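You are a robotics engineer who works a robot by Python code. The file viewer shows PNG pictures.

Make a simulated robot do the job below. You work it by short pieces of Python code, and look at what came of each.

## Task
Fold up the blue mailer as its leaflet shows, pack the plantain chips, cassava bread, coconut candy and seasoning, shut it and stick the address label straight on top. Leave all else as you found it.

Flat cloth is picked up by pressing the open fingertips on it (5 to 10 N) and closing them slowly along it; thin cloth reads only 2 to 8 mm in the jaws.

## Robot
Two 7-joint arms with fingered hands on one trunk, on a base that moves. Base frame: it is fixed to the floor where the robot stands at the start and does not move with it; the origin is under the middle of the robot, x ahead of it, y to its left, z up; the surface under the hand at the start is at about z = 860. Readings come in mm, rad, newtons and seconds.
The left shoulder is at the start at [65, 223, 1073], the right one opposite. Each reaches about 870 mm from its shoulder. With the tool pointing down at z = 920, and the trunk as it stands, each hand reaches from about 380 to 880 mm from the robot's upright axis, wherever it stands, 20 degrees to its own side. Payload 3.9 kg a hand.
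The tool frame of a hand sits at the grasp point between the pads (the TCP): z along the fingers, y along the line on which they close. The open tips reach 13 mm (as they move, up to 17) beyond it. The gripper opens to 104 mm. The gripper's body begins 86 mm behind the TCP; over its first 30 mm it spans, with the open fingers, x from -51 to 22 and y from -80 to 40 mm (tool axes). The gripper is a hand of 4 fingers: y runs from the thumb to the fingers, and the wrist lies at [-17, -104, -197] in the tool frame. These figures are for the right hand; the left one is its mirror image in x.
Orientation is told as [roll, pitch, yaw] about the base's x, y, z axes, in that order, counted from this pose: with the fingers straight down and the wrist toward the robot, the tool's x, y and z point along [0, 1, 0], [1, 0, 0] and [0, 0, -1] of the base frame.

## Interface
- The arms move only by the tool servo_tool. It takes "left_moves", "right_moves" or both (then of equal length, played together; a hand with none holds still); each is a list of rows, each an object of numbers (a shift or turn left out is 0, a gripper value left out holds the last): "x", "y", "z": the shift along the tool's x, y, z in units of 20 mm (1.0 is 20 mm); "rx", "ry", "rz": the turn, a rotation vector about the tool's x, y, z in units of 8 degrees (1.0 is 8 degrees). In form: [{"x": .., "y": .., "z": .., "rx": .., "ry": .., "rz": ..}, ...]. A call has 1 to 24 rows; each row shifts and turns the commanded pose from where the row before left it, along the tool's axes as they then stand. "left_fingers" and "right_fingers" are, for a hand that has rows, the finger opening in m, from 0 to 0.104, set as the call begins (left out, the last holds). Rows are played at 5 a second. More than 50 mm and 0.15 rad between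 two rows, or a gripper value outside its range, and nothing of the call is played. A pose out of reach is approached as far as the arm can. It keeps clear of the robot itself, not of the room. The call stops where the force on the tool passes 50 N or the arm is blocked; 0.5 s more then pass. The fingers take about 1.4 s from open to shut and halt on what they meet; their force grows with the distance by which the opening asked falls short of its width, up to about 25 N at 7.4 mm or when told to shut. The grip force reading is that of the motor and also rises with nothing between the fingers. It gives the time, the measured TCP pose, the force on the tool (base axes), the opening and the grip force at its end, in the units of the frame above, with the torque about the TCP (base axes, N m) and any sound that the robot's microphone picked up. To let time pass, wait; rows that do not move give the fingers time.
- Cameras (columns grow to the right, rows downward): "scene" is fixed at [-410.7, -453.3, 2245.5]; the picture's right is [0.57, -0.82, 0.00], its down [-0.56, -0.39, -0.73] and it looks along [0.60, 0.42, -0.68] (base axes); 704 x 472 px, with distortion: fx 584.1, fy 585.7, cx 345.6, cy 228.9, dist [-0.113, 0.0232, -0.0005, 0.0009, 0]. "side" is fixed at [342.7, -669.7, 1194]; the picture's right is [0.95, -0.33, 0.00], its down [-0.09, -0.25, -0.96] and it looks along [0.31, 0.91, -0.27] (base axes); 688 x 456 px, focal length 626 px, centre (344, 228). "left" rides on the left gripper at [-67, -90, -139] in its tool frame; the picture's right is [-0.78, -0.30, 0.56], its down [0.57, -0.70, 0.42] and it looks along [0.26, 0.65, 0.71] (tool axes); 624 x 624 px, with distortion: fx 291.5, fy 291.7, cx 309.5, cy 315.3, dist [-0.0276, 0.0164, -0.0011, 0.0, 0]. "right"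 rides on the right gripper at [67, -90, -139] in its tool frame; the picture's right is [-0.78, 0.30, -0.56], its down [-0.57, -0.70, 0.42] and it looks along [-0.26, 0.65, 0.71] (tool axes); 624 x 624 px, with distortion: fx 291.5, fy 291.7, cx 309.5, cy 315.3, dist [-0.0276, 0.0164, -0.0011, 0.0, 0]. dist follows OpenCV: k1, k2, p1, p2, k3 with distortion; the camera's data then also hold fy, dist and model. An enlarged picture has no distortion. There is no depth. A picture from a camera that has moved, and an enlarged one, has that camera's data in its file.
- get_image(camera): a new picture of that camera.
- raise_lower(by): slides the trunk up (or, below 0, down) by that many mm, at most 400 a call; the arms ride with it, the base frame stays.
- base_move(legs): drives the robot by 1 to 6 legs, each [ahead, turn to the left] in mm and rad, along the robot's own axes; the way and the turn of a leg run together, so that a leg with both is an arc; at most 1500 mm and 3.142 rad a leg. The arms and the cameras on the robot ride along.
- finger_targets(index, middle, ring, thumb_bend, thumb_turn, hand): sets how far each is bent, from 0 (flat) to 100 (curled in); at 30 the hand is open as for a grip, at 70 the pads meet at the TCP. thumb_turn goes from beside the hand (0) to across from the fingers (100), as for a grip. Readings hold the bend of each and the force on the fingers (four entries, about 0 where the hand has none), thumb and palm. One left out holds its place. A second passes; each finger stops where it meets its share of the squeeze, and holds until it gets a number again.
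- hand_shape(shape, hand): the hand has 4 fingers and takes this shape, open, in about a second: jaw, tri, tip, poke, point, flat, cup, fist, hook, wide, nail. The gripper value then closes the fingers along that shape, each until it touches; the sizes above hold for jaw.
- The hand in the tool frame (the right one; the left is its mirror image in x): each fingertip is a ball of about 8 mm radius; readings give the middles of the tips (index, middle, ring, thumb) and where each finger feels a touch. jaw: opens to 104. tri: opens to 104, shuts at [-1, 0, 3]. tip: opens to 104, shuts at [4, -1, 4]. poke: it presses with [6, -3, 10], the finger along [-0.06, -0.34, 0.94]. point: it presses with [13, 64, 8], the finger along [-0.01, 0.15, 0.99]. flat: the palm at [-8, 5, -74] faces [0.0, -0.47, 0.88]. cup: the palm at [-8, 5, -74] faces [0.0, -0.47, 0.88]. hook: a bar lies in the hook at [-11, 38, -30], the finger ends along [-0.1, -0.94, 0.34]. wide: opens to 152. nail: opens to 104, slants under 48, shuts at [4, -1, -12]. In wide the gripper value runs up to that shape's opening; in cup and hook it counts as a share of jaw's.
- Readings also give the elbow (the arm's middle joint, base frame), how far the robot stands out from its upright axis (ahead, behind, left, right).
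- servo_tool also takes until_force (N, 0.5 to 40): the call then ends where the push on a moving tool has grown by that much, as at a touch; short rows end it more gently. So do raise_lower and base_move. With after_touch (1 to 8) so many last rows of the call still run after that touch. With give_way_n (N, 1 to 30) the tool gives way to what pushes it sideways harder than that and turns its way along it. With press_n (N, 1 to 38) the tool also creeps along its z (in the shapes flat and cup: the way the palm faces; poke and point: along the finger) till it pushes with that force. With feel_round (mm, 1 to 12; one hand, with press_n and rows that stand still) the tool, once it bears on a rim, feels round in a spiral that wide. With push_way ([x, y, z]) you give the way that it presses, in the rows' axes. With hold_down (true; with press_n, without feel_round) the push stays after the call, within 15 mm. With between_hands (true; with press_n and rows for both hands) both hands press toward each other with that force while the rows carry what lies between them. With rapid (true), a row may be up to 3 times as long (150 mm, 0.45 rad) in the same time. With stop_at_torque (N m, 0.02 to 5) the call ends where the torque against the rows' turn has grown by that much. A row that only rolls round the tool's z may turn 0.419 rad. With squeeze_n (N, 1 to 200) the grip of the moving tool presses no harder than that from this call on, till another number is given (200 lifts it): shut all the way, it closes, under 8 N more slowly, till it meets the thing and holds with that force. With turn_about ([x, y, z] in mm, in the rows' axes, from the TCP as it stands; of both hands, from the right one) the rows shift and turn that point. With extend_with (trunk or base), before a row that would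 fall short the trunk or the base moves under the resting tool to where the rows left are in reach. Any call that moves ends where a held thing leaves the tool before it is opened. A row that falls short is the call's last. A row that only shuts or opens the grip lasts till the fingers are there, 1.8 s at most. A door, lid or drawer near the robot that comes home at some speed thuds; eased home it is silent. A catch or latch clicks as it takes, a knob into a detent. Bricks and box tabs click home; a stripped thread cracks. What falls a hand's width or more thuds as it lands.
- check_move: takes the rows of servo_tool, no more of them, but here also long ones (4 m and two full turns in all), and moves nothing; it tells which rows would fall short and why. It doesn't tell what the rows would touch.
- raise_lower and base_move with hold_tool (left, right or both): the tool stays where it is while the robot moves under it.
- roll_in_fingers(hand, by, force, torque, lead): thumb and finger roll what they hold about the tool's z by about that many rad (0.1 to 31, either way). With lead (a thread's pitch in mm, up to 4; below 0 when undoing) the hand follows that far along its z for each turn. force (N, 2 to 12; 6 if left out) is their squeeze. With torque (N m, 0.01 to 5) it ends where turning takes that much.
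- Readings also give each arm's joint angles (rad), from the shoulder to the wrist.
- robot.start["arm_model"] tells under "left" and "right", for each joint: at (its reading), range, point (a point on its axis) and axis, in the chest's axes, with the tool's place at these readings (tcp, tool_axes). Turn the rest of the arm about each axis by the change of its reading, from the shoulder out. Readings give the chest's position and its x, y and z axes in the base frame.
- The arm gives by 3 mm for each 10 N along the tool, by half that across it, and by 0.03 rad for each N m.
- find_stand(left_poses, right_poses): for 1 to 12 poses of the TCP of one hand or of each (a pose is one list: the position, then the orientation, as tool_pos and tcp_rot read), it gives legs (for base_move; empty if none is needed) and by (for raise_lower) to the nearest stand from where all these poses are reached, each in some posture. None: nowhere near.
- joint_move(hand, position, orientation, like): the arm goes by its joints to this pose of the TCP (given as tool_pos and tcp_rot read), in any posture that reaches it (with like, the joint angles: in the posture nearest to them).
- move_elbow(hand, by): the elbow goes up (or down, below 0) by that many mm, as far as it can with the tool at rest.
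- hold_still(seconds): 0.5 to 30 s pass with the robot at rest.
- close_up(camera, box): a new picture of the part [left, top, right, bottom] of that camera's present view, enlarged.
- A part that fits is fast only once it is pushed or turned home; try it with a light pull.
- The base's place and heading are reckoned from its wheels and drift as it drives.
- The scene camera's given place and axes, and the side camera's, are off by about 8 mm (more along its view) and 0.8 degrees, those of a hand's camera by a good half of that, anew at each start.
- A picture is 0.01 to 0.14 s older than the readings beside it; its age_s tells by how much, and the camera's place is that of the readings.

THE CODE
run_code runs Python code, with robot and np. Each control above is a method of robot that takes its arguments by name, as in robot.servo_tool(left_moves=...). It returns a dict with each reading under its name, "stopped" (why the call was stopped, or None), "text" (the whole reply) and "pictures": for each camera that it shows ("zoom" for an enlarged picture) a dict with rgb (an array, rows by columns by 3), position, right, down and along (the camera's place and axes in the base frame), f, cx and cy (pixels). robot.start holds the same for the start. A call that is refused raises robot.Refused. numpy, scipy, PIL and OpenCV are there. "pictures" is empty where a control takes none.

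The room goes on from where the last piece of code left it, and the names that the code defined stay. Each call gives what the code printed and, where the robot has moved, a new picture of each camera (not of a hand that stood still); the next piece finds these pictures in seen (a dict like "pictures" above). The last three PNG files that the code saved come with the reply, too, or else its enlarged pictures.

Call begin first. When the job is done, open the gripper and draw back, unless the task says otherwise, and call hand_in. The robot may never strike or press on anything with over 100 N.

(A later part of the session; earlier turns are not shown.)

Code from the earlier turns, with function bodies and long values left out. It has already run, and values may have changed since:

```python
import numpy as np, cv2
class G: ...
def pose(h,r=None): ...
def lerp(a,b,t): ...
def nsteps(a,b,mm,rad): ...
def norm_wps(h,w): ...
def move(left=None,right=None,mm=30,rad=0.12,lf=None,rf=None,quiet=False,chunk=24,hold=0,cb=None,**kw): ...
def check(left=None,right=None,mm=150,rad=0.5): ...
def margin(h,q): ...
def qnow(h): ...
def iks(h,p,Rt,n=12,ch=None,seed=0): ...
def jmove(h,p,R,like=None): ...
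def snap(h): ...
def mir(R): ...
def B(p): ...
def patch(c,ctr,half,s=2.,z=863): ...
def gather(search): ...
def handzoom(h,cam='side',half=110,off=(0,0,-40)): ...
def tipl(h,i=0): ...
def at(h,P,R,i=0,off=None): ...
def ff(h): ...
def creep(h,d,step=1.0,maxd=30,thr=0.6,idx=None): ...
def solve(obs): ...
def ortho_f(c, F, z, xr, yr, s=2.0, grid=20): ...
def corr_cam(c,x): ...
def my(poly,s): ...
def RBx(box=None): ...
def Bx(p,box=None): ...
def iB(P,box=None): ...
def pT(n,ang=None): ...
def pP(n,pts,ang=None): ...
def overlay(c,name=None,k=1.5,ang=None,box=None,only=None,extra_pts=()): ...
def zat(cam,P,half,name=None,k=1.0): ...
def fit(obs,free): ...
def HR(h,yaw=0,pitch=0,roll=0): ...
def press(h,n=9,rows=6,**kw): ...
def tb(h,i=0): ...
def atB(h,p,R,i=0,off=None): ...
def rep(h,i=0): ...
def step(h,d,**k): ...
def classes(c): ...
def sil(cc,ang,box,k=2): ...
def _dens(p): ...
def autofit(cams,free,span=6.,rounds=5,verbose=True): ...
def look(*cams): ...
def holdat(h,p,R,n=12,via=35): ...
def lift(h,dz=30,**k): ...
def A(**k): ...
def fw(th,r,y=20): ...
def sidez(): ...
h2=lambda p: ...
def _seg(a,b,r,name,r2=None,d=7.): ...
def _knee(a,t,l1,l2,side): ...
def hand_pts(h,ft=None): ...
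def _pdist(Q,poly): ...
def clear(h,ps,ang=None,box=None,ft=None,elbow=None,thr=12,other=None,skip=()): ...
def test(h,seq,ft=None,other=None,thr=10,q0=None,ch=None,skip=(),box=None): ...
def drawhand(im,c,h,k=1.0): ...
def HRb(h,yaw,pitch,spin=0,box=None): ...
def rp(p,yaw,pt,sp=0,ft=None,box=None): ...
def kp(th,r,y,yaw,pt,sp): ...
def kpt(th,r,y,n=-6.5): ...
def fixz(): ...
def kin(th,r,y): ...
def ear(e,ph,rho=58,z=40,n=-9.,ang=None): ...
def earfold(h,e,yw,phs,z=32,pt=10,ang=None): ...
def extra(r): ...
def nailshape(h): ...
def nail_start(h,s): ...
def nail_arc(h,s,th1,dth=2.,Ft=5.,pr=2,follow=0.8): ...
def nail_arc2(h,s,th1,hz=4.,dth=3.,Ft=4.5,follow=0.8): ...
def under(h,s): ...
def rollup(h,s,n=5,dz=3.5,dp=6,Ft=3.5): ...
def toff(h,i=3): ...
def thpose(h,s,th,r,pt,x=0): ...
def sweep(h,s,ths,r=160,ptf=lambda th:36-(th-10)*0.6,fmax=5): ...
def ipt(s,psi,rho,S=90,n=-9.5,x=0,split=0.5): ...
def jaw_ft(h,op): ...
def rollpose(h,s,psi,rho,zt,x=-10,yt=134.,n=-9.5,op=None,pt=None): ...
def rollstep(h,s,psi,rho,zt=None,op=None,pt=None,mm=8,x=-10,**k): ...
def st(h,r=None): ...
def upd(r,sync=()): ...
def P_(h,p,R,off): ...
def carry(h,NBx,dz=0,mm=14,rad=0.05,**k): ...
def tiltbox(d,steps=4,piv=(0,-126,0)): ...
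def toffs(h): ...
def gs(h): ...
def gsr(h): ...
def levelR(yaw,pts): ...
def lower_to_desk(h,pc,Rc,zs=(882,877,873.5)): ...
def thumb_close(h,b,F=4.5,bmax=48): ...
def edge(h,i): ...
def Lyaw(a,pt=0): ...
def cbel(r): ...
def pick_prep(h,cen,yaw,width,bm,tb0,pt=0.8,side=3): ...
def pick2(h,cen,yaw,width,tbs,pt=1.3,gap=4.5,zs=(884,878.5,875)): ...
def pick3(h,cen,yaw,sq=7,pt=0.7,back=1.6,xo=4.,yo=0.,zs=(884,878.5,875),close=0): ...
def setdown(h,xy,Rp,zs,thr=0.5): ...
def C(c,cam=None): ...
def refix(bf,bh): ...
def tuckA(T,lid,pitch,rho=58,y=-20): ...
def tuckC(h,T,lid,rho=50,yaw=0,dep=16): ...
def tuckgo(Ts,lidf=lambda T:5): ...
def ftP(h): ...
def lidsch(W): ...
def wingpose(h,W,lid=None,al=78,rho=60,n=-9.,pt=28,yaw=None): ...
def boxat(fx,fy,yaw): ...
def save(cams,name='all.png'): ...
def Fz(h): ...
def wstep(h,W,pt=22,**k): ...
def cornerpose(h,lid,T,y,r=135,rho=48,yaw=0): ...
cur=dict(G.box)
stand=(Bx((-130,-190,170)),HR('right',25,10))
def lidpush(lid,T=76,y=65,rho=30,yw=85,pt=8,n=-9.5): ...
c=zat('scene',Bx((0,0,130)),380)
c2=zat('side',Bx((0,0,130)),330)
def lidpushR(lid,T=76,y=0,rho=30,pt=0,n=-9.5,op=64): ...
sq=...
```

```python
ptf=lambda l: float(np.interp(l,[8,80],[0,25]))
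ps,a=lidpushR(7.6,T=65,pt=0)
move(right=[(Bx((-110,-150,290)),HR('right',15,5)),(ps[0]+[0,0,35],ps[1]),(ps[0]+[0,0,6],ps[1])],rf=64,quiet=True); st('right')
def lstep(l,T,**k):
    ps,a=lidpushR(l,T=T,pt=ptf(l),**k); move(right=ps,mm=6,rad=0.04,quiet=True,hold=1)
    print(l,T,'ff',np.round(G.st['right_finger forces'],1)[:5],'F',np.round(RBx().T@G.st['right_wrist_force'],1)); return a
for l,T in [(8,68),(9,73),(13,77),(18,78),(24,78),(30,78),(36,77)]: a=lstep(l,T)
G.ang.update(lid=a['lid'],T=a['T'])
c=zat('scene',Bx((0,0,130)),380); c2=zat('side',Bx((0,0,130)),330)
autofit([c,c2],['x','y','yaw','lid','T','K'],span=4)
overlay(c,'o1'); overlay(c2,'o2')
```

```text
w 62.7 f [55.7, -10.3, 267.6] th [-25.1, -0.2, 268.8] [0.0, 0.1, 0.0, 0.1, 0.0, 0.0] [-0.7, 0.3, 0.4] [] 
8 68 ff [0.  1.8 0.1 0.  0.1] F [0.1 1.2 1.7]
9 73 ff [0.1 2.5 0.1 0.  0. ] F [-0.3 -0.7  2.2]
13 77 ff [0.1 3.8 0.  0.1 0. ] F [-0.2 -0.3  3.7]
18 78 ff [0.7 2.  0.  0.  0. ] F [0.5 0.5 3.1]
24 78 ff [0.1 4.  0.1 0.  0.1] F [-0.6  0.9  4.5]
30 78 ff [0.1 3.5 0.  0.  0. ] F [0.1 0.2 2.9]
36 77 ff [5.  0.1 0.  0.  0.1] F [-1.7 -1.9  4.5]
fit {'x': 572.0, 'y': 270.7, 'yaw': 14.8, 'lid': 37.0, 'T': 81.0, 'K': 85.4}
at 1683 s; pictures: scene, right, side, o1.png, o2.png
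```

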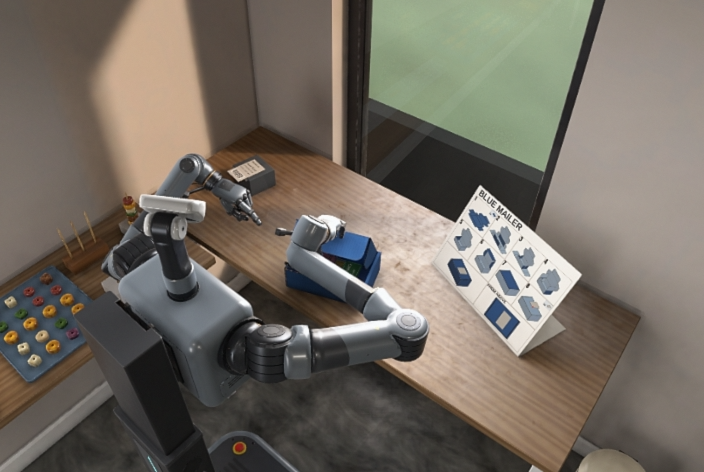

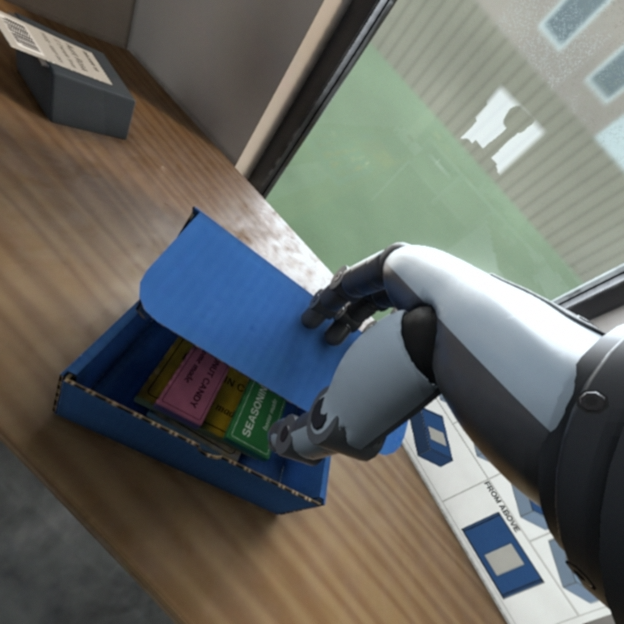

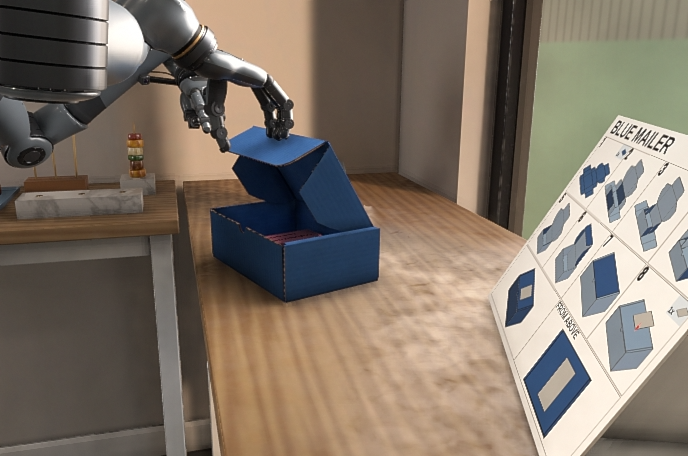

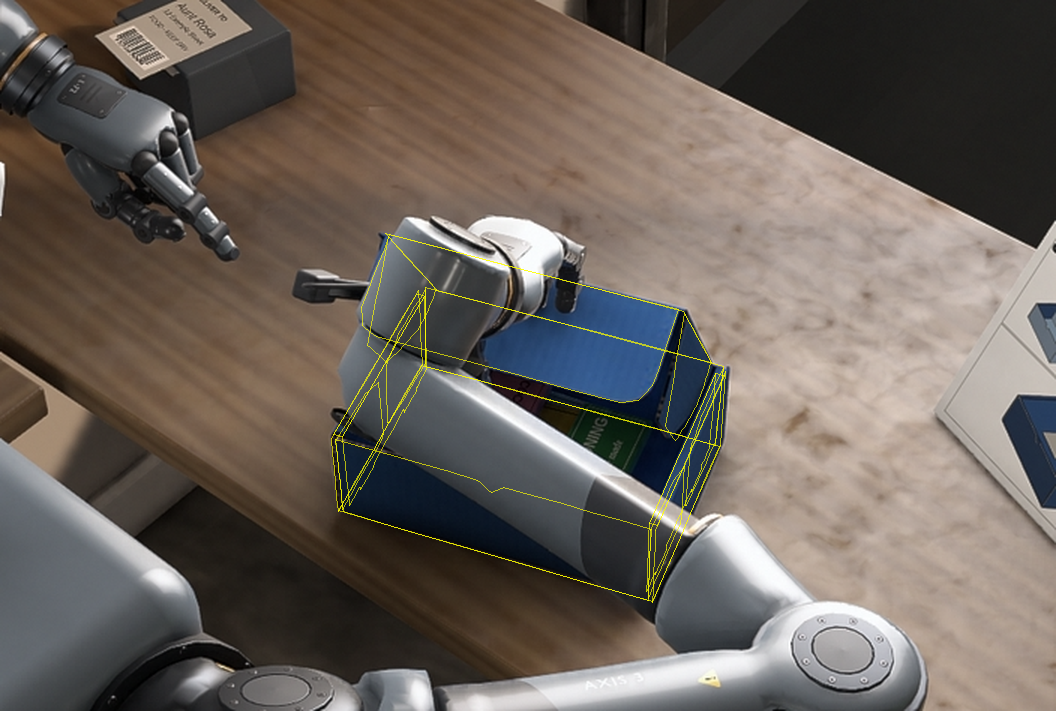

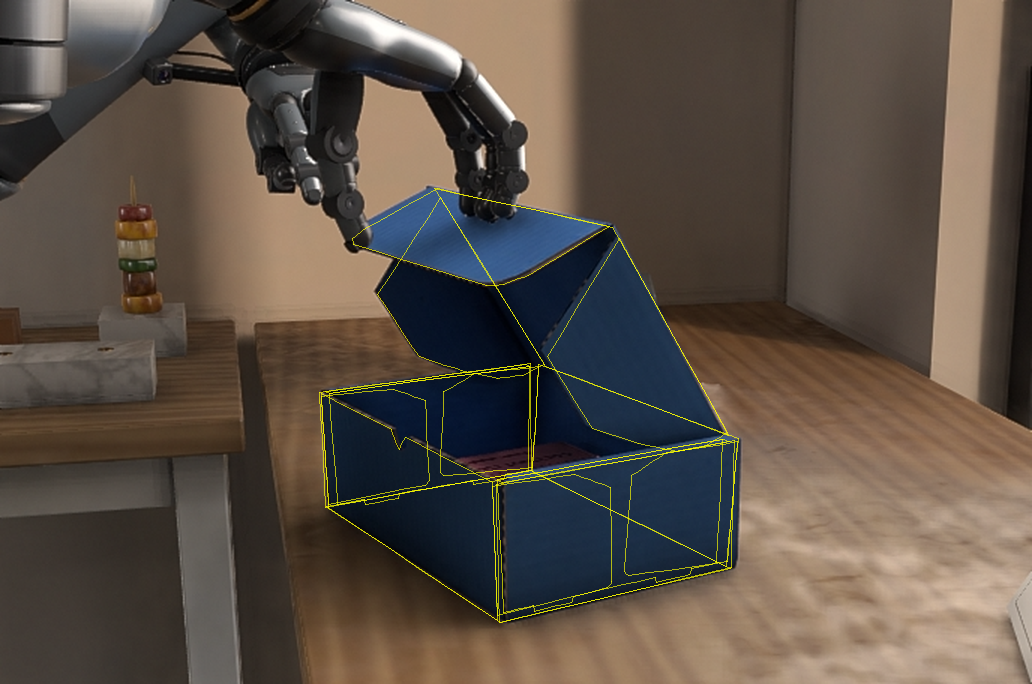

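```python
G.box.update(x=573.3,y=271.5)
for l,T in [(42,74),(48,72),(55,71),(62,70)]: a=lstep(l,T)
G.ang.update(lid=a['lid'],T=a['T']+3)
c=zat('scene',Bx((0,0,100)),380); c2=zat('side',Bx((0,0,100)),300)
autofit([c,c2],['x','y','yaw','lid','T'],span=4)
overlay(c2,'o2'); look('left'); save(['left'],'b.png')
```

```text
42 74 ff [3.3 0.  0.1 0.  0.1] F [-0.8  0.3  3.5]
48 72 ff [2.  0.  0.1 0.1 0.1] F [-0.6 -0.8  1.8]
55 71 ff [3.2 0.  0.  0.  0. ] F [-1.9 -0.   3. ]
62 70 ff [1.9 0.  0.  0.1 0. ] F [-0.6 -0.4  1.2]
fit {'x': 570.8, 'y': 270.5, 'yaw': 15.0, 'lid': 62.2, 'T': 74.0}
at 1688 s; pictures: scene, right, side, o2.png, b.png
```

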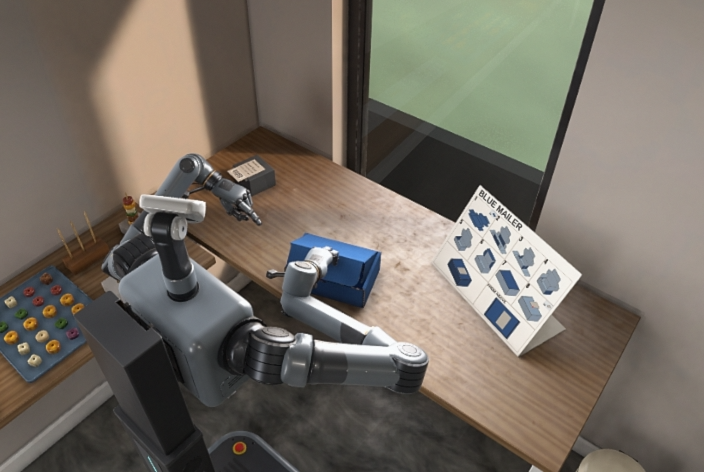

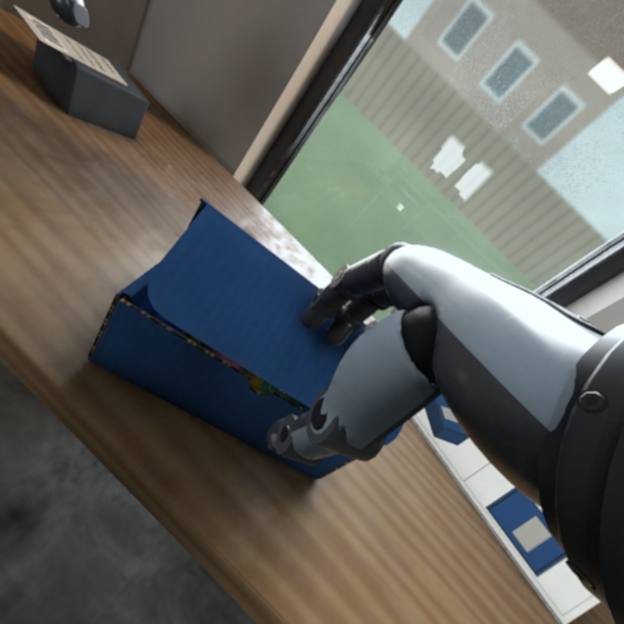

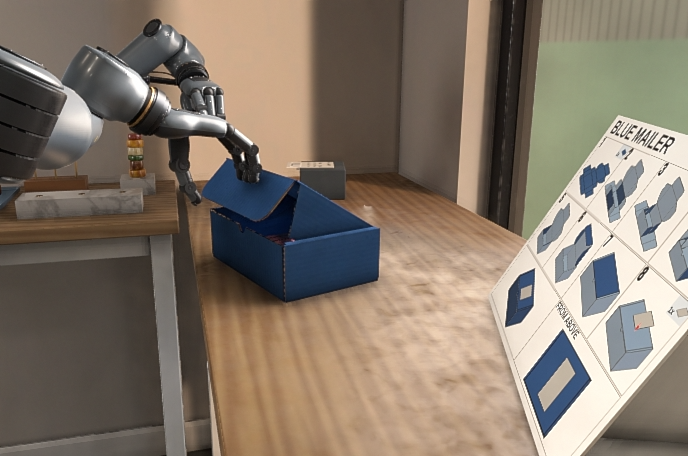

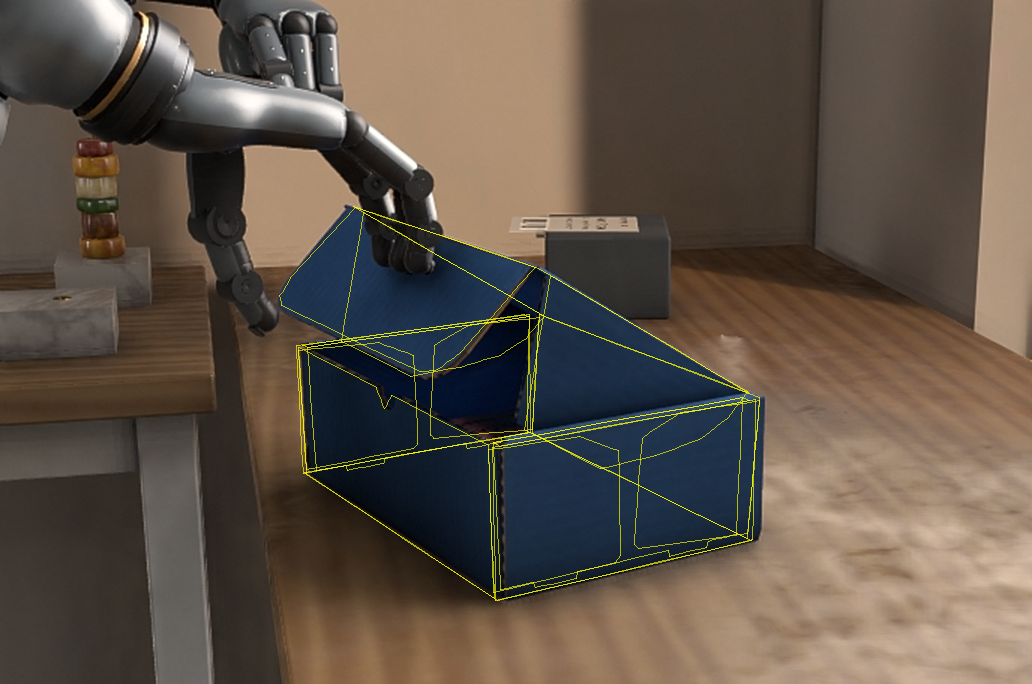

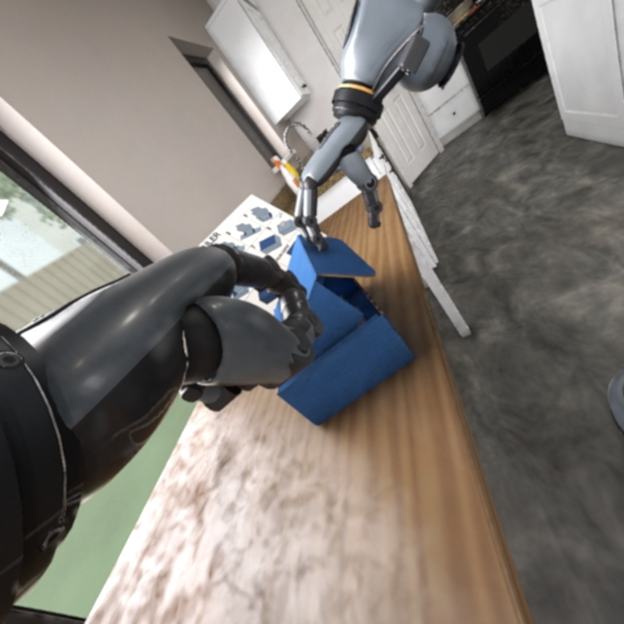

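```python
G.box.update(x=572.5,y=271.2)
for l,T in [(68,69),(74,69),(80,68)]: a=lstep(l,T)
upd(robot.hold_still(seconds=22)); st('right')
G.ang.update(lid=80,T=72)
c2=zat('side',Bx((0,0,80)),260); c=zat('scene',Bx((0,0,100)),380)
autofit([c,c2],['x','y','yaw','lid','T'],span=4); overlay(c2,'o1')
for l,T in [(72,67),(64,66),(56,65),(48,64),(42,62)]: a=lstep(l,T)
step('right',(-15,0,25))
G.ang.update(lid=56,T=66)
c=zat('scene',Bx((0,0,100)),380); c2=zat('side',Bx((0,0,100)),300)
autofit([c,c2],['x','y','yaw','lid','T'],span=6)
overlay(c2,'o2')
```

```text
68 69 ff [1.7 0.  0.  0.  0. ] F [-1.2 -1.3  2.2]
74 69 ff [2.1 0.  0.1 0.1 0. ] F [-1.3 -0.3  1.3]
80 68 ff [1.4 0.1 0.1 0.  0. ] F [-1.4 -0.7  1.2]
w 63.4 f [-93.1, -11.8, 105.2] th [-166.4, -0.8, 71.5] [1.4, 0.1, 0.1, 0.0, 0.1, 0.1] [-1.9, 0.3, 0.7] [] 
fit {'x': 573.5, 'y': 271.2, 'yaw': 15.0, 'lid': 80.0, 'T': 68.0}
72 67 ff [0.9 0.  0.1 0.  0. ] F [-1.6 -0.7 -0.1]
64 66 ff [0. 0. 0. 0. 0.] F [ 0.3 -0.2 -0.7]
56 65 ff [0.  0.  0.  0.  0.1] F [-0.2  0.6  0.7]
48 64 ff [0.1 0.  0.  0.  0.1] F [1.  1.1 0.4]
42 62 ff [0.  0.  0.  0.1 0. ] F [-0.5  0.4 -0.1]
fit {'x': 575.0, 'y': 271.2, 'yaw': 14.8, 'lid': 66.5, 'T': 63.0}
at 1721 s; pictures: scene, right, side, o1.png, o2.png
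```

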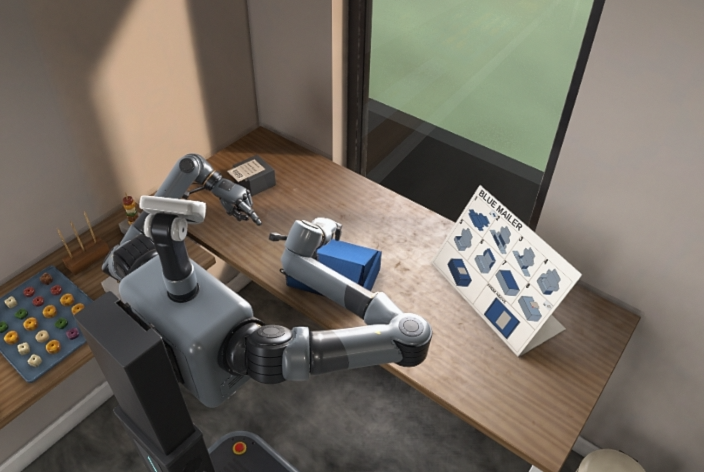

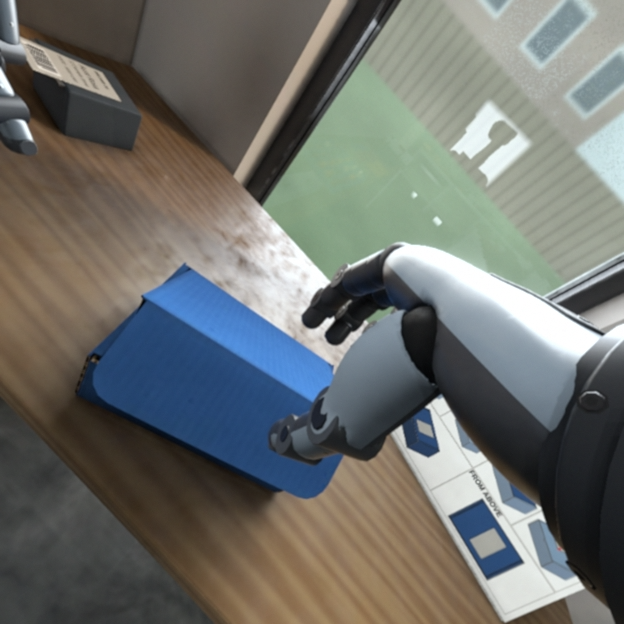

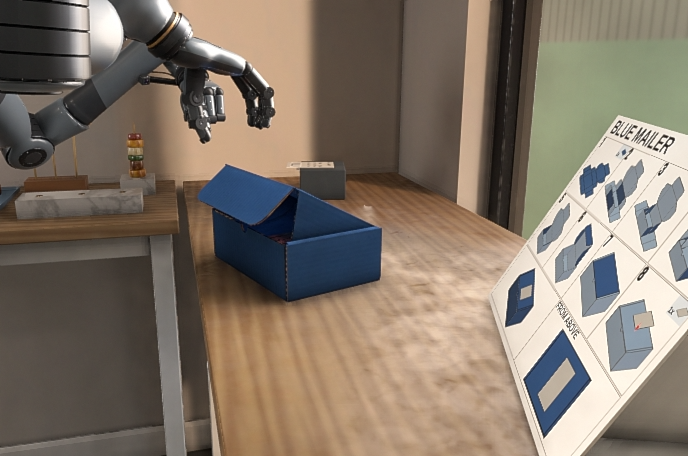

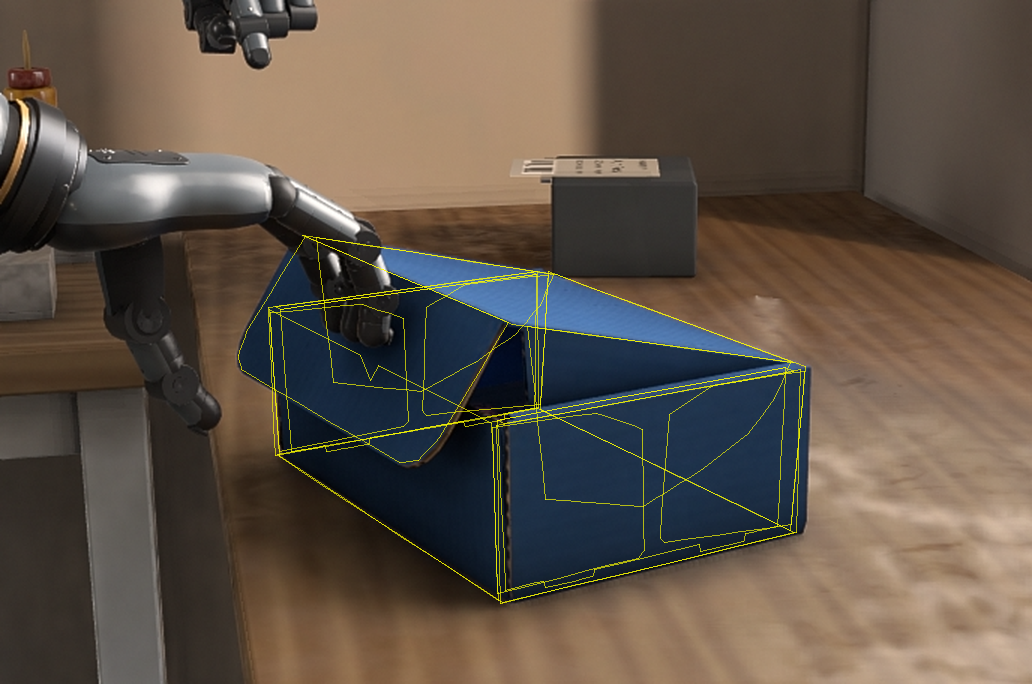

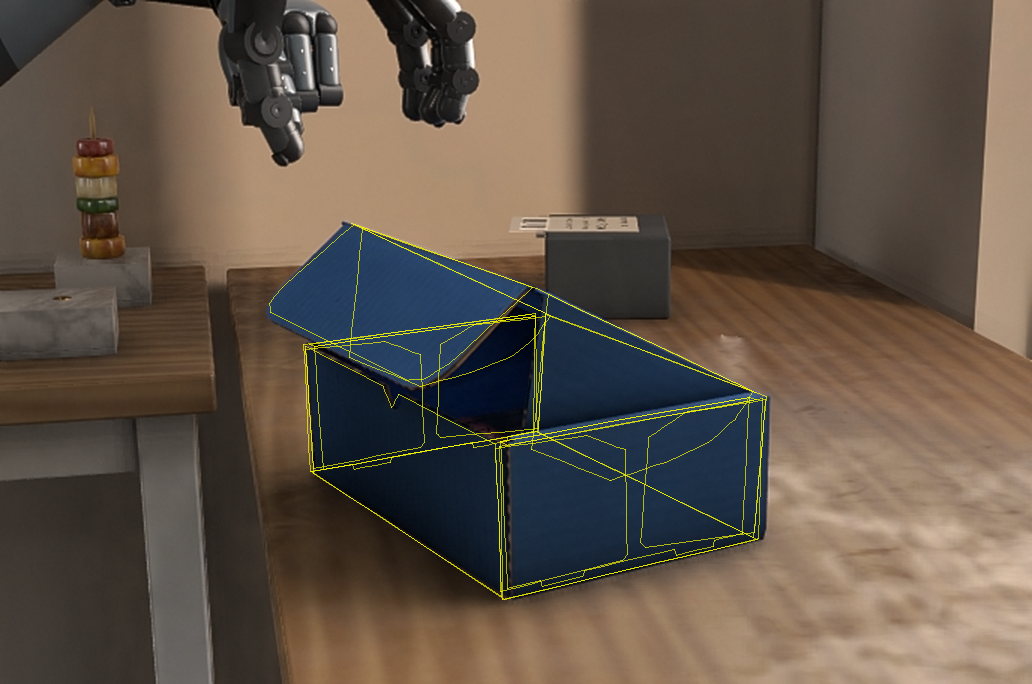

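```python
Rs=HR('left',110,20); o=Rs@ftP('left')[0]
pth=[(Bx((90,230,170))-o,Rs),(Bx((118,130,90))-o,Rs),(Bx((112,40,55))-o,Rs),(Bx((101,40,55))-o,Rs)]
test('left',[(p,A(),'p') for p in pth],ft=ftP('left'),thr=14)
ck=check(left=pth); print(ck[:150])
assert ck.startswith('every')
move(left=pth[:3],quiet=True); move(left=pth[3],mm=5,quiet=True); st('left')
def tipB(h,i=0): return iB(pose(h)[0]+pose(h)[1]@np.array(G.st[h+'_fingertips'][i]))
for i in range(12):
    step('left',(-1,0,0),hold=1); f=G.st['left_finger forces']; print(np.round(tipB('left'),1),np.round(f,1))
    if f[0]>0.4: break
c=zat('scene',Bx((0,0,100)),380); c2=zat('side',Bx((0,0,100)),300)
autofit([c,c2],['x','y','yaw','lid','T','K'],span=3)
overlay(c2,'o2')
```

```text
p m0.35(j6) 
p m0.40(j6) 
p UNREACH 3 0 
p m0.52(j6) K/idxD:7 K/idxM:7 K/idxTip:7 lid/idxM:8 lid/idxD:9 lid/idxP:13
left hand would fall short: row 4 (row 4: the arm is stretched; short by 25.0 mm and 0.0 rad; another posture of the arm reaches the last pose; with e
Traceback (most recent call last):
  File "code189", line 5, in <module>
    assert ck.startswith('every')
           ~~~~~~~~~~~~~^^^^^^^^^
AssertionError
at 1721 s; pictures: scene, side
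```

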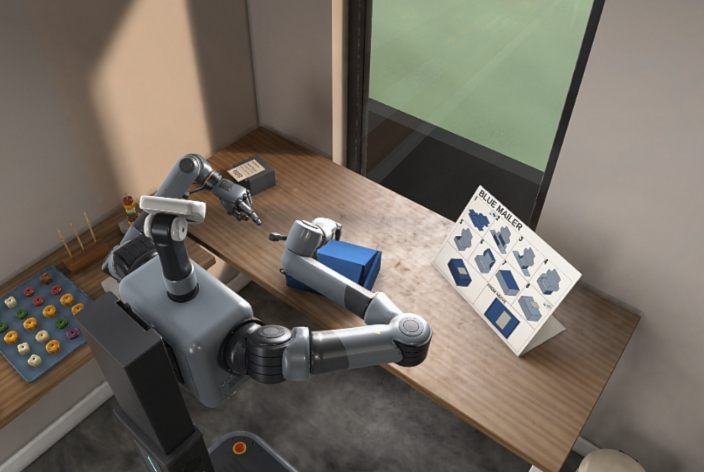

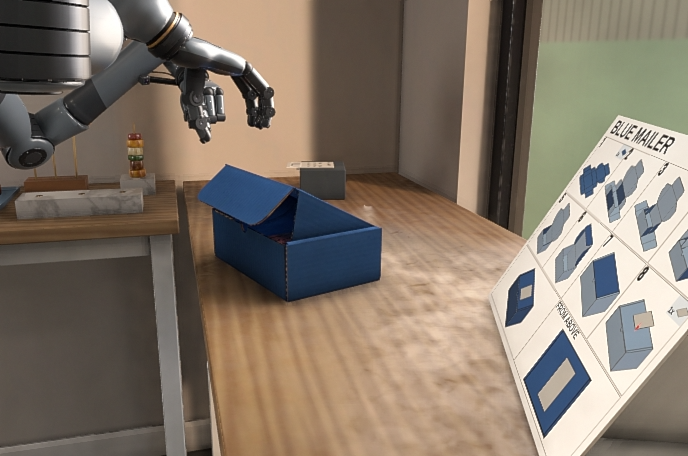

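```python
for yw,pt,y,z in [(105,20,40,60),(105,15,40,60),(103,22,40,62),(106,10,50,60)]:
    Rs=HR('left',yw,pt); o=Rs@ftP('left')[0]
    pth=[(Bx((85,230,170))-o,Rs),(Bx((110,130,100))-o,Rs),(Bx((106,y,z))-o,Rs),(Bx((96,y,z))-o,Rs)]
    print(yw,pt,y,z); test('left',[(p,A(),'p') for p in pth[2:]],ft=ftP('left'),thr=10)
    print(check(left=pth)[:130])
```

```text
105 20 40 60
p m0.59(j6) 
p m0.62(j6) K/idxD:1 K/idxM:1 K/idxTip:1 lid/idxD:2 lid/idxM:2 lid/thTip:8
every row is in reach
left fingertips at the last pose, as now bent (base frame): [[659.0, 334.0, 919.0], [683.0, 419.0, 948.0], [
105 15 40 60
p m0.62(j6) 
p m0.64(j6) K/idxD:0 K/idxM:0 K/idxTip:1 lid/idxD:1 lid/idxM:1 lid/thTip:5
every row is in reach
left fingertips at the last pose, as now bent (base frame): [[659.0, 334.0, 919.0], [683.0, 416.0, 955.0], [
103 22 40 62
p m0.61(j6) 
p m0.63(j6) K/idxD:1 K/idxM:1 K/idxTip:1 lid/idxD:1 lid/idxM:1 lid/thM:6 WL/thM:10
every row is in reach
left fingertips at the last pose, as now bent (base frame): [[659.0, 334.0, 921.0], [680.0, 420.0, 947.0], [
106 10 50 60
p m0.62(j6) K/idxD:10 K/idxM:10
p m0.65(j6) K/idxD:0 K/idxM:0 K/idxTip:1 lid/idxD:1 lid/idxM:1 lid/thTip:5
every row is in reach
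left fingertips at the last pose, as now bent (base frame): [[657.0, 343.0, 919.0], [682.0, 422.0, 962.0], [
at 1721 s; pictures: scene, side
```

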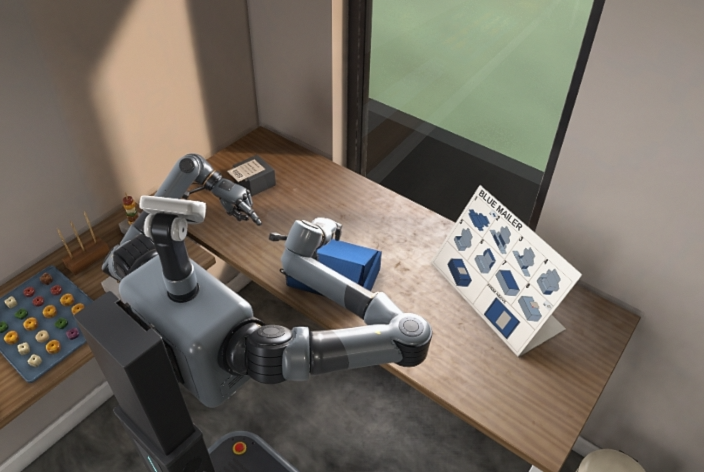

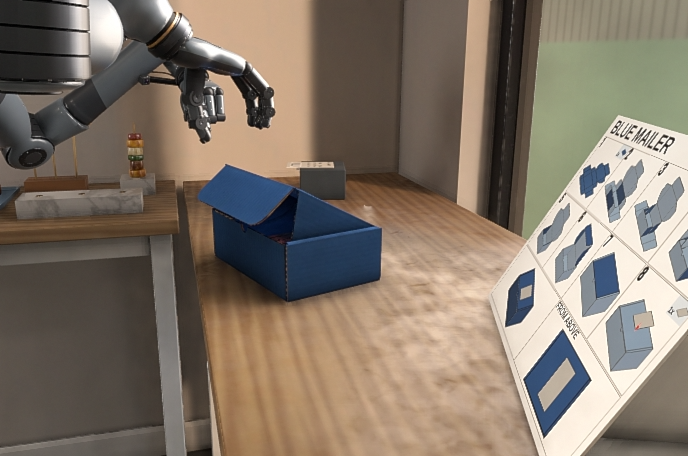

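```python
Rs=HR('left',105,20); o=Rs@ftP('left')[0]
pth=[(Bx((85,230,170))-o,Rs),(Bx((110,130,100))-o,Rs),(Bx((106,40,60))-o,Rs)]
move(left=pth,quiet=True); st('left')
def tipB(h,i=0): return iB(pose(h)[0]+pose(h)[1]@np.array(G.st[h+'_fingertips'][i]))
print(tipB('left'))
step('left',(-4,0,0))
for i in range(12):
    step('left',(-1,0,0),hold=1); f=G.st['left_finger forces']; print(np.round(tipB('left'),1),np.round(f,1))
    if f[0]>0.4 or f[4]>0.4: break
c=zat('scene',Bx((0,0,100)),380); c2=zat('side',Bx((0,0,100)),300)
autofit([c,c2],['x','y','yaw','lid','T','K'],span=3)
overlay(c2,'o2')
```

```text
w 0.1 f [151.6, 117.2, 90.1] th [111.4, 81.3, 74.2] [0.1, 0.0, 0.0, 0.0, 0.0, 0.0] [0.5, -0.9, 0.6] [] 
[106.22818743  41.25208544  61.17841235]
[100.5  40.4  62.5] [0.  0.1 0.  0.  0.1 0. ]
[100.1  39.7  62.9] [0. 0. 0. 0. 0. 0.]
[99.4 39.9 60.7] [0.  0.1 0.  0.  0.  0. ]
[97.8 40.5 61.8] [0.  0.1 0.  0.1 0.  0.1]
[96.6 40.6 61. ] [0.1 0.1 0.1 0.  0.  0. ]
[95.1 38.8 61.7] [0.  0.1 0.  0.  0.  0. ]
[94.  38.6 60.7] [0.  0.  0.1 0.  0.1 0.1]
[92.3 40.2 62.3] [0.4 0.  0.  0.  0.  0. ]
[91.6 40.  62.1] [1.  0.  0.1 0.  0.  0. ]
fit {'x': 575.0, 'y': 270.8, 'yaw': 15.1, 'lid': 66.5, 'T': 63.8, 'K': 85.4}
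at 1730 s; pictures: scene, left, side, o2.png
```

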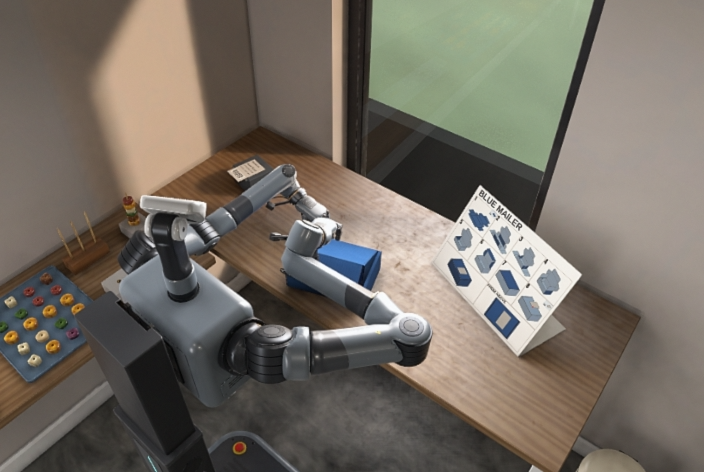

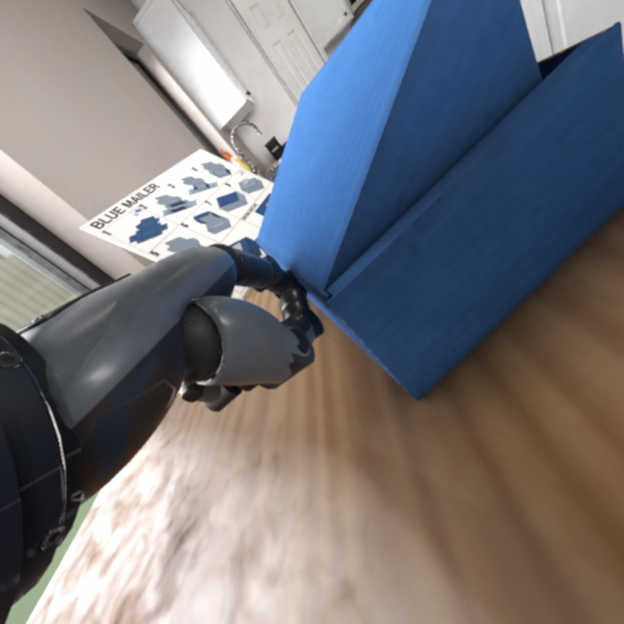

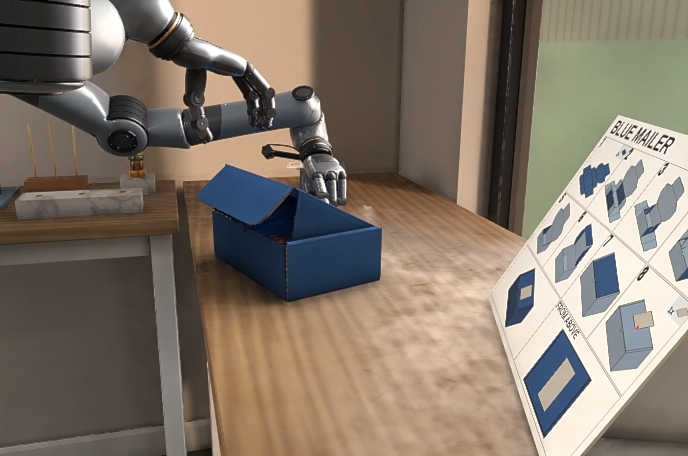

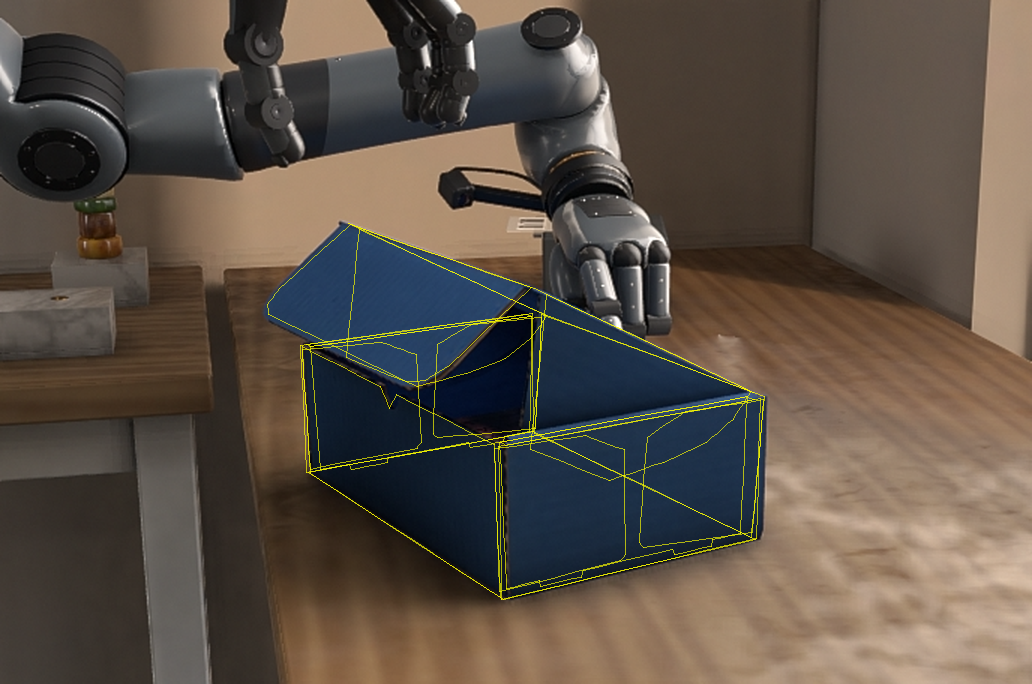

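```python
b=Bx((-2,0,0)); G.box.update(x=float(b[0]),y=float(b[1]))
OP=47
def thumbpose(lid,T,rho,clr,y=20,n=-9.5,op=OP,ptmin=30):
    a=A(lid=lid,T=T); P2=pP('T',(322+rho,y,n),a); ft=jaw_ft('right',op)
    P0=pP('lid',(300,y,0),a); nn=pP('lid',(300,y,-1),a)-P0
    for pt in np.arange(ptmin,75,0.25):
        R=HR('right',0,pt); p=Bx(P2)-R@ft[3]
        d=min((iB(p+R@f)-P0)@nn for f in ft[:3])-9.5
        if d>=clr: break
    return (p,R),a,pt
plan=[(66.5,64,54,8,-20),(66.5,64,54,8,-9.5),(65.5,72,53,6,-9.5),(64,82,51.5,5,-9.5),(63,92,50,4,-9.5),(63,101,49,2,-9.5),(66,102,49,0,-9.5),(70,101,49,-1,-9.5),(73,100,49,-1,-9.5)]
sq=[]
for l,T,rho,clr,n in plan:
    ps,a,pt=thumbpose(l,T,rho,clr,n=n); sq.append((ps,a,f'l{l} T{T} pt{pt} tip{np.round(pP("T",(398,0,0),a))}'))
test('right',sq,ft=jaw_ft('right',OP),other=G.cmd['left'],thr=9)
up=(sq[0][0][0]+RBx()@np.array([-10,0,40.]),sq[0][0][1])
print(check(right=[up]+[s[0] for s in sq])[:200])
```

```text
l66.5 T64 pt39.0 tip[-114.    0.  113.] m0.23(j4) 
l66.5 T64 pt54.75 tip[-114.    0.  113.] m0.37(j4) T/thTip:1 T/thD:9
l65.5 T72 pt74.75 tip[-107.    0.  109.] m0.56(j4) T/thTip:1 T/thD:8
l64 T82 pt74.75 tip[-97.   0. 105.] m0.58(j4) T/thTip:1 T/thD:8
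l63 T92 pt74.75 tip[-85.   0. 100.] m0.61(j4) T/thTip:1 T/thD:9
l63 T101 pt48.5 tip[-75.   0.  95.] m0.42(j4) T/thTip:0 lid/idxTip:3 lid/midTip:3 lid/ringTip:4 T/ringTip:6 T/idxTip:7
l66 T102 pt44.0 tip[-74.   0.  86.] m0.41(j4) T/thTip:0 lid/idxTip:1 lid/midTip:1 lid/ringTip:3 T/thD:8
l70 T101 pt45.25 tip[-75.   0.  75.] m0.44(j4) lid/idxTip:0 lid/midTip:0 T/thTip:1 lid/ringTip:2 T/thD:8
l73 T100 pt48.25 tip[-76.   0.  67.] m0.47(j4) lid/idxTip:0 lid/midTip:0 T/thTip:1 lid/ringTip:2 F/thTip:3 T/thD:8
Traceback (most recent call last):
  File "code192", line 17, in <module>
    print(check(right=[up]+[s[0] for s in sq])[:200])
          ~~~~~^^^^^^^^^^^^^^^^^^^^^^^^^^^^^^^
TypeError: 'list' object is not callable
at 1730 s; pictures: none, as the robot has not moved
```

```python
import dis, gc, types, linecache
PL=plan
fs=[o for o in gc.get_objects() if isinstance(o,types.FunctionType) and o.__name__=='plan']
print(fs)
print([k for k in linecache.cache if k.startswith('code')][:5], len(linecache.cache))
users=[n for n,f in list(globals().items()) if isinstance(f,types.FunctionType) and 'plan' in f.__code__.co_names]
print(users)
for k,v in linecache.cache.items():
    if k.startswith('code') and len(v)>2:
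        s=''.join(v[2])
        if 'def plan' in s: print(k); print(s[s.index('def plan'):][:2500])
dis.dis(check)
```

```text
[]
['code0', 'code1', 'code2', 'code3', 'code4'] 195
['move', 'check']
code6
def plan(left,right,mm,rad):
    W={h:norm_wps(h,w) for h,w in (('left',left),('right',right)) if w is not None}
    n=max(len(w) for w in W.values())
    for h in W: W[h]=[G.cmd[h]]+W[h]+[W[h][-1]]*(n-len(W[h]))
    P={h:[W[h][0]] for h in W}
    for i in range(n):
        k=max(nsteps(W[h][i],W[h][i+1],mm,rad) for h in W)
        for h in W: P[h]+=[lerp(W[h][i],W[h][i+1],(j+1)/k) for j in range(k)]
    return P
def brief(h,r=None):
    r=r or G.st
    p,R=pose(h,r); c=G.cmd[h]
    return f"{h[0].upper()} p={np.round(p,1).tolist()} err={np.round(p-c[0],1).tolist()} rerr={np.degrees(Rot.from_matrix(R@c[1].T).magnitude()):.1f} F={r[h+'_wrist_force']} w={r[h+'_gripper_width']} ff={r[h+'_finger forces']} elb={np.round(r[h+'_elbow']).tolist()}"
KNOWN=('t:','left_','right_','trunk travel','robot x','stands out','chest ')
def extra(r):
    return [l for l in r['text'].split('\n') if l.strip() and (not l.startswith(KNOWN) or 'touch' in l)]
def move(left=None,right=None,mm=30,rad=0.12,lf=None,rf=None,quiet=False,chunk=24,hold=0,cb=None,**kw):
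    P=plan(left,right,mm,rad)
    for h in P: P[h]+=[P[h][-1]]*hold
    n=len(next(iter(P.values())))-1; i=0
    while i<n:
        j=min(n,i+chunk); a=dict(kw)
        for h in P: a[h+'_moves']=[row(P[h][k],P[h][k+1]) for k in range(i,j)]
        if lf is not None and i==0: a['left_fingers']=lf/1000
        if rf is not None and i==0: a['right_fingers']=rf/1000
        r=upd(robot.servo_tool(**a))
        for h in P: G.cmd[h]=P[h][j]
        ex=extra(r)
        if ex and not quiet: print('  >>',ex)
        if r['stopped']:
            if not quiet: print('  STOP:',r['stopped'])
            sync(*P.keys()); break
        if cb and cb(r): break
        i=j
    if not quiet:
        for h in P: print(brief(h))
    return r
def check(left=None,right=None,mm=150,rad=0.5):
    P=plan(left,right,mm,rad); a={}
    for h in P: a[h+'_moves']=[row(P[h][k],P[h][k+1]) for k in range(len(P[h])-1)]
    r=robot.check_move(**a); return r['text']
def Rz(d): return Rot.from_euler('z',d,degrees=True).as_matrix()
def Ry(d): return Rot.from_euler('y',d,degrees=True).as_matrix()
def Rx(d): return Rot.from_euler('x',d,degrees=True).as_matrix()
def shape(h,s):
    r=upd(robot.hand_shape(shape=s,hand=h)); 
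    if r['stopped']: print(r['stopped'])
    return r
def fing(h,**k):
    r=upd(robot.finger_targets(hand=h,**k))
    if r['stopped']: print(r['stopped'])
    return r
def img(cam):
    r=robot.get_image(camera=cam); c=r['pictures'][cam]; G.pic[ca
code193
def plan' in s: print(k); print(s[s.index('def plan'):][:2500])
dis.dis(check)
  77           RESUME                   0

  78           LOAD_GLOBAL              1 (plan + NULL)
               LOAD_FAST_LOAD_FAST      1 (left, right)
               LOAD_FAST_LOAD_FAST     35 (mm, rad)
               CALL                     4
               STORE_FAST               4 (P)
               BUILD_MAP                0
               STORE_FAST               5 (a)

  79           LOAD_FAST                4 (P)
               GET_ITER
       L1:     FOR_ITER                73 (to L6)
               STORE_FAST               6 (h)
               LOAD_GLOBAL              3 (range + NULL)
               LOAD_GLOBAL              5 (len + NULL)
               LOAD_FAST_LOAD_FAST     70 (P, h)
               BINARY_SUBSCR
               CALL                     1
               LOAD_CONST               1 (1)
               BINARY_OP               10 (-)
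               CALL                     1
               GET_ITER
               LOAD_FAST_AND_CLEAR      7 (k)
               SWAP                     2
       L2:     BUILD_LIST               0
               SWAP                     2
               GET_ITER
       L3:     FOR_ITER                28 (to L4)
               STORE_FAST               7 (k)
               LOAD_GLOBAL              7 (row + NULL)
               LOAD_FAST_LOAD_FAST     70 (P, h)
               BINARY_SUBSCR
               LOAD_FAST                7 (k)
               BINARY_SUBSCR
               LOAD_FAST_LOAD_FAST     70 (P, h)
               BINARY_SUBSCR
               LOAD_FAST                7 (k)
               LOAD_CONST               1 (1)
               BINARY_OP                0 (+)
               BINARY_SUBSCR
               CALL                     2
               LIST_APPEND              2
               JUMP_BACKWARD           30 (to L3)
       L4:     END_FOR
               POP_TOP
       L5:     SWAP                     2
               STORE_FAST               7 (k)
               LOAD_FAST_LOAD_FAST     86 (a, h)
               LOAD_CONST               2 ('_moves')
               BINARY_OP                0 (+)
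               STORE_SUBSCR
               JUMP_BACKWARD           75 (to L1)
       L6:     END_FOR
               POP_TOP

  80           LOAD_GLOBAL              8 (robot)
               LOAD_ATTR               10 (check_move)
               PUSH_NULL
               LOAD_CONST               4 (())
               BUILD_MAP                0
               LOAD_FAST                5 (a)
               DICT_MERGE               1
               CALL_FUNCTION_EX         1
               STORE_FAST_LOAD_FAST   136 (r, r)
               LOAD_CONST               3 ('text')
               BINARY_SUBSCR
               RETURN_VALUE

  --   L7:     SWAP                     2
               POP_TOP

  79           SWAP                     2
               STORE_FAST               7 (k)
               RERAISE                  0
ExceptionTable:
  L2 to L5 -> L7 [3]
at 1730 s; pictures: none, as the robot has not moved
```

```python
def plan(left,right,mm,rad):
    W={h:norm_wps(h,w) for h,w in (('left',left),('right',right)) if w is not None}
    n=max(len(w) for w in W.values())
    for h in W: W[h]=[G.cmd[h]]+W[h]+[W[h][-1]]*(n-len(W[h]))
    P={h:[W[h][0]] for h in W}
    for i in range(n):
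        k=max(nsteps(W[h][i],W[h][i+1],mm,rad) for h in W)
        for h in W: P[h]+=[lerp(W[h][i],W[h][i+1],(j+1)/k) for j in range(k)]
    return P
G.bak={n:f for n,f in globals().items() if isinstance(f,types.FunctionType)}
OP=64
PL=[(66.5,64,54,8,-22),(66.5,64,54,7,-9.5),(65.5,72,53,5,-9.5),(64,82,51.5,4,-9.5),(63,92,50,3,-9.5),(63,101,49,2,-9.5),(66,102,49,0,-9.5),(70,101,49,-1,-9.5),(72,100,49,-1,-9.5)]
sq=[]
for l,T,rho,clr,n in PL:
    ps,a,pt=thumbpose(l,T,rho,clr,n=n,op=OP,ptmin=15); sq.append((ps,a,f'l{l} T{T} pt{pt} f{np.round(iB(ps[0]+ps[1]@jaw_ft("right",OP)[1]))} th{np.round(iB(ps[0]+ps[1]@jaw_ft("right",OP)[3]))}'))
test('right',sq,ft=jaw_ft('right',OP),other=G.cmd['left'],thr=9)
up=(sq[0][0][0]+RBx()@np.array([-5,0,40.]),sq[0][0][1])
print(check(right=[up]+[s[0] for s in sq])[:200])
```

```text
l66.5 T64 pt17.75 f[-33.   9. 168.] th[-109.   20.  144.] m0.25(j4) lid/idxTip:9 lid/midTip:9
l66.5 T64 pt22.75 f[-28.   9. 164.] th[-102.   20.  134.] m0.30(j4) T/thTip:1 lid/idxTip:8 lid/midTip:8 T/thD:9
l65.5 T72 pt23.0 f[-22.   9. 162.] th[-97.  20. 131.] m0.32(j4) T/thTip:1 lid/idxTip:6 lid/midTip:6 T/thD:8 lid/ringTip:9
l64 T82 pt22.75 f[-14.   9. 160.] th[-89.  20. 130.] m0.35(j4) T/thTip:1 lid/idxTip:5 lid/midTip:5 T/thD:8 lid/ringTip:8
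l63 T92 pt21.5 f[ -6.   9. 156.] th[-81.  20. 128.] m0.38(j4) T/thTip:1 lid/idxTip:4 lid/midTip:4 T/thD:7 lid/ringTip:7
l63 T101 pt19.75 f[  2.   9. 150.] th[-74.  20. 124.] m0.40(j4) T/thTip:0 lid/idxTip:3 lid/midTip:3 T/thD:5 lid/ringTip:6
l66 T102 pt20.5 f[  0.   9. 142.] th[-75.  20. 115.] m0.41(j4) T/thTip:1 lid/idxTip:1 lid/midTip:1 lid/ringTip:4 T/thD:5
l70 T101 pt23.5 f[ -4.   9. 135.] th[-78.  20. 104.] m0.41(j4) lid/idxTip:0 lid/midTip:0 T/thTip:1 lid/ringTip:3 T/thD:5
l72 T100 pt25.5 f[ -6.   9. 132.] th[-79.  20.  98.] m0.41(j4) T/thTip:0 lid/idxTip:0 lid/midTip:0 lid/ringTip:3 T/thD:5 F/thTip:6
every row is in reach
right fingertips at the last pose, as now bent (base frame): [[559.0, 297.0, 992.0], [564.0, 277.0, 992.0], [569.0, 255.0, 995.0], [490.0, 268.0, 959.0]]
at 1730 s; pictures: scene, side
```

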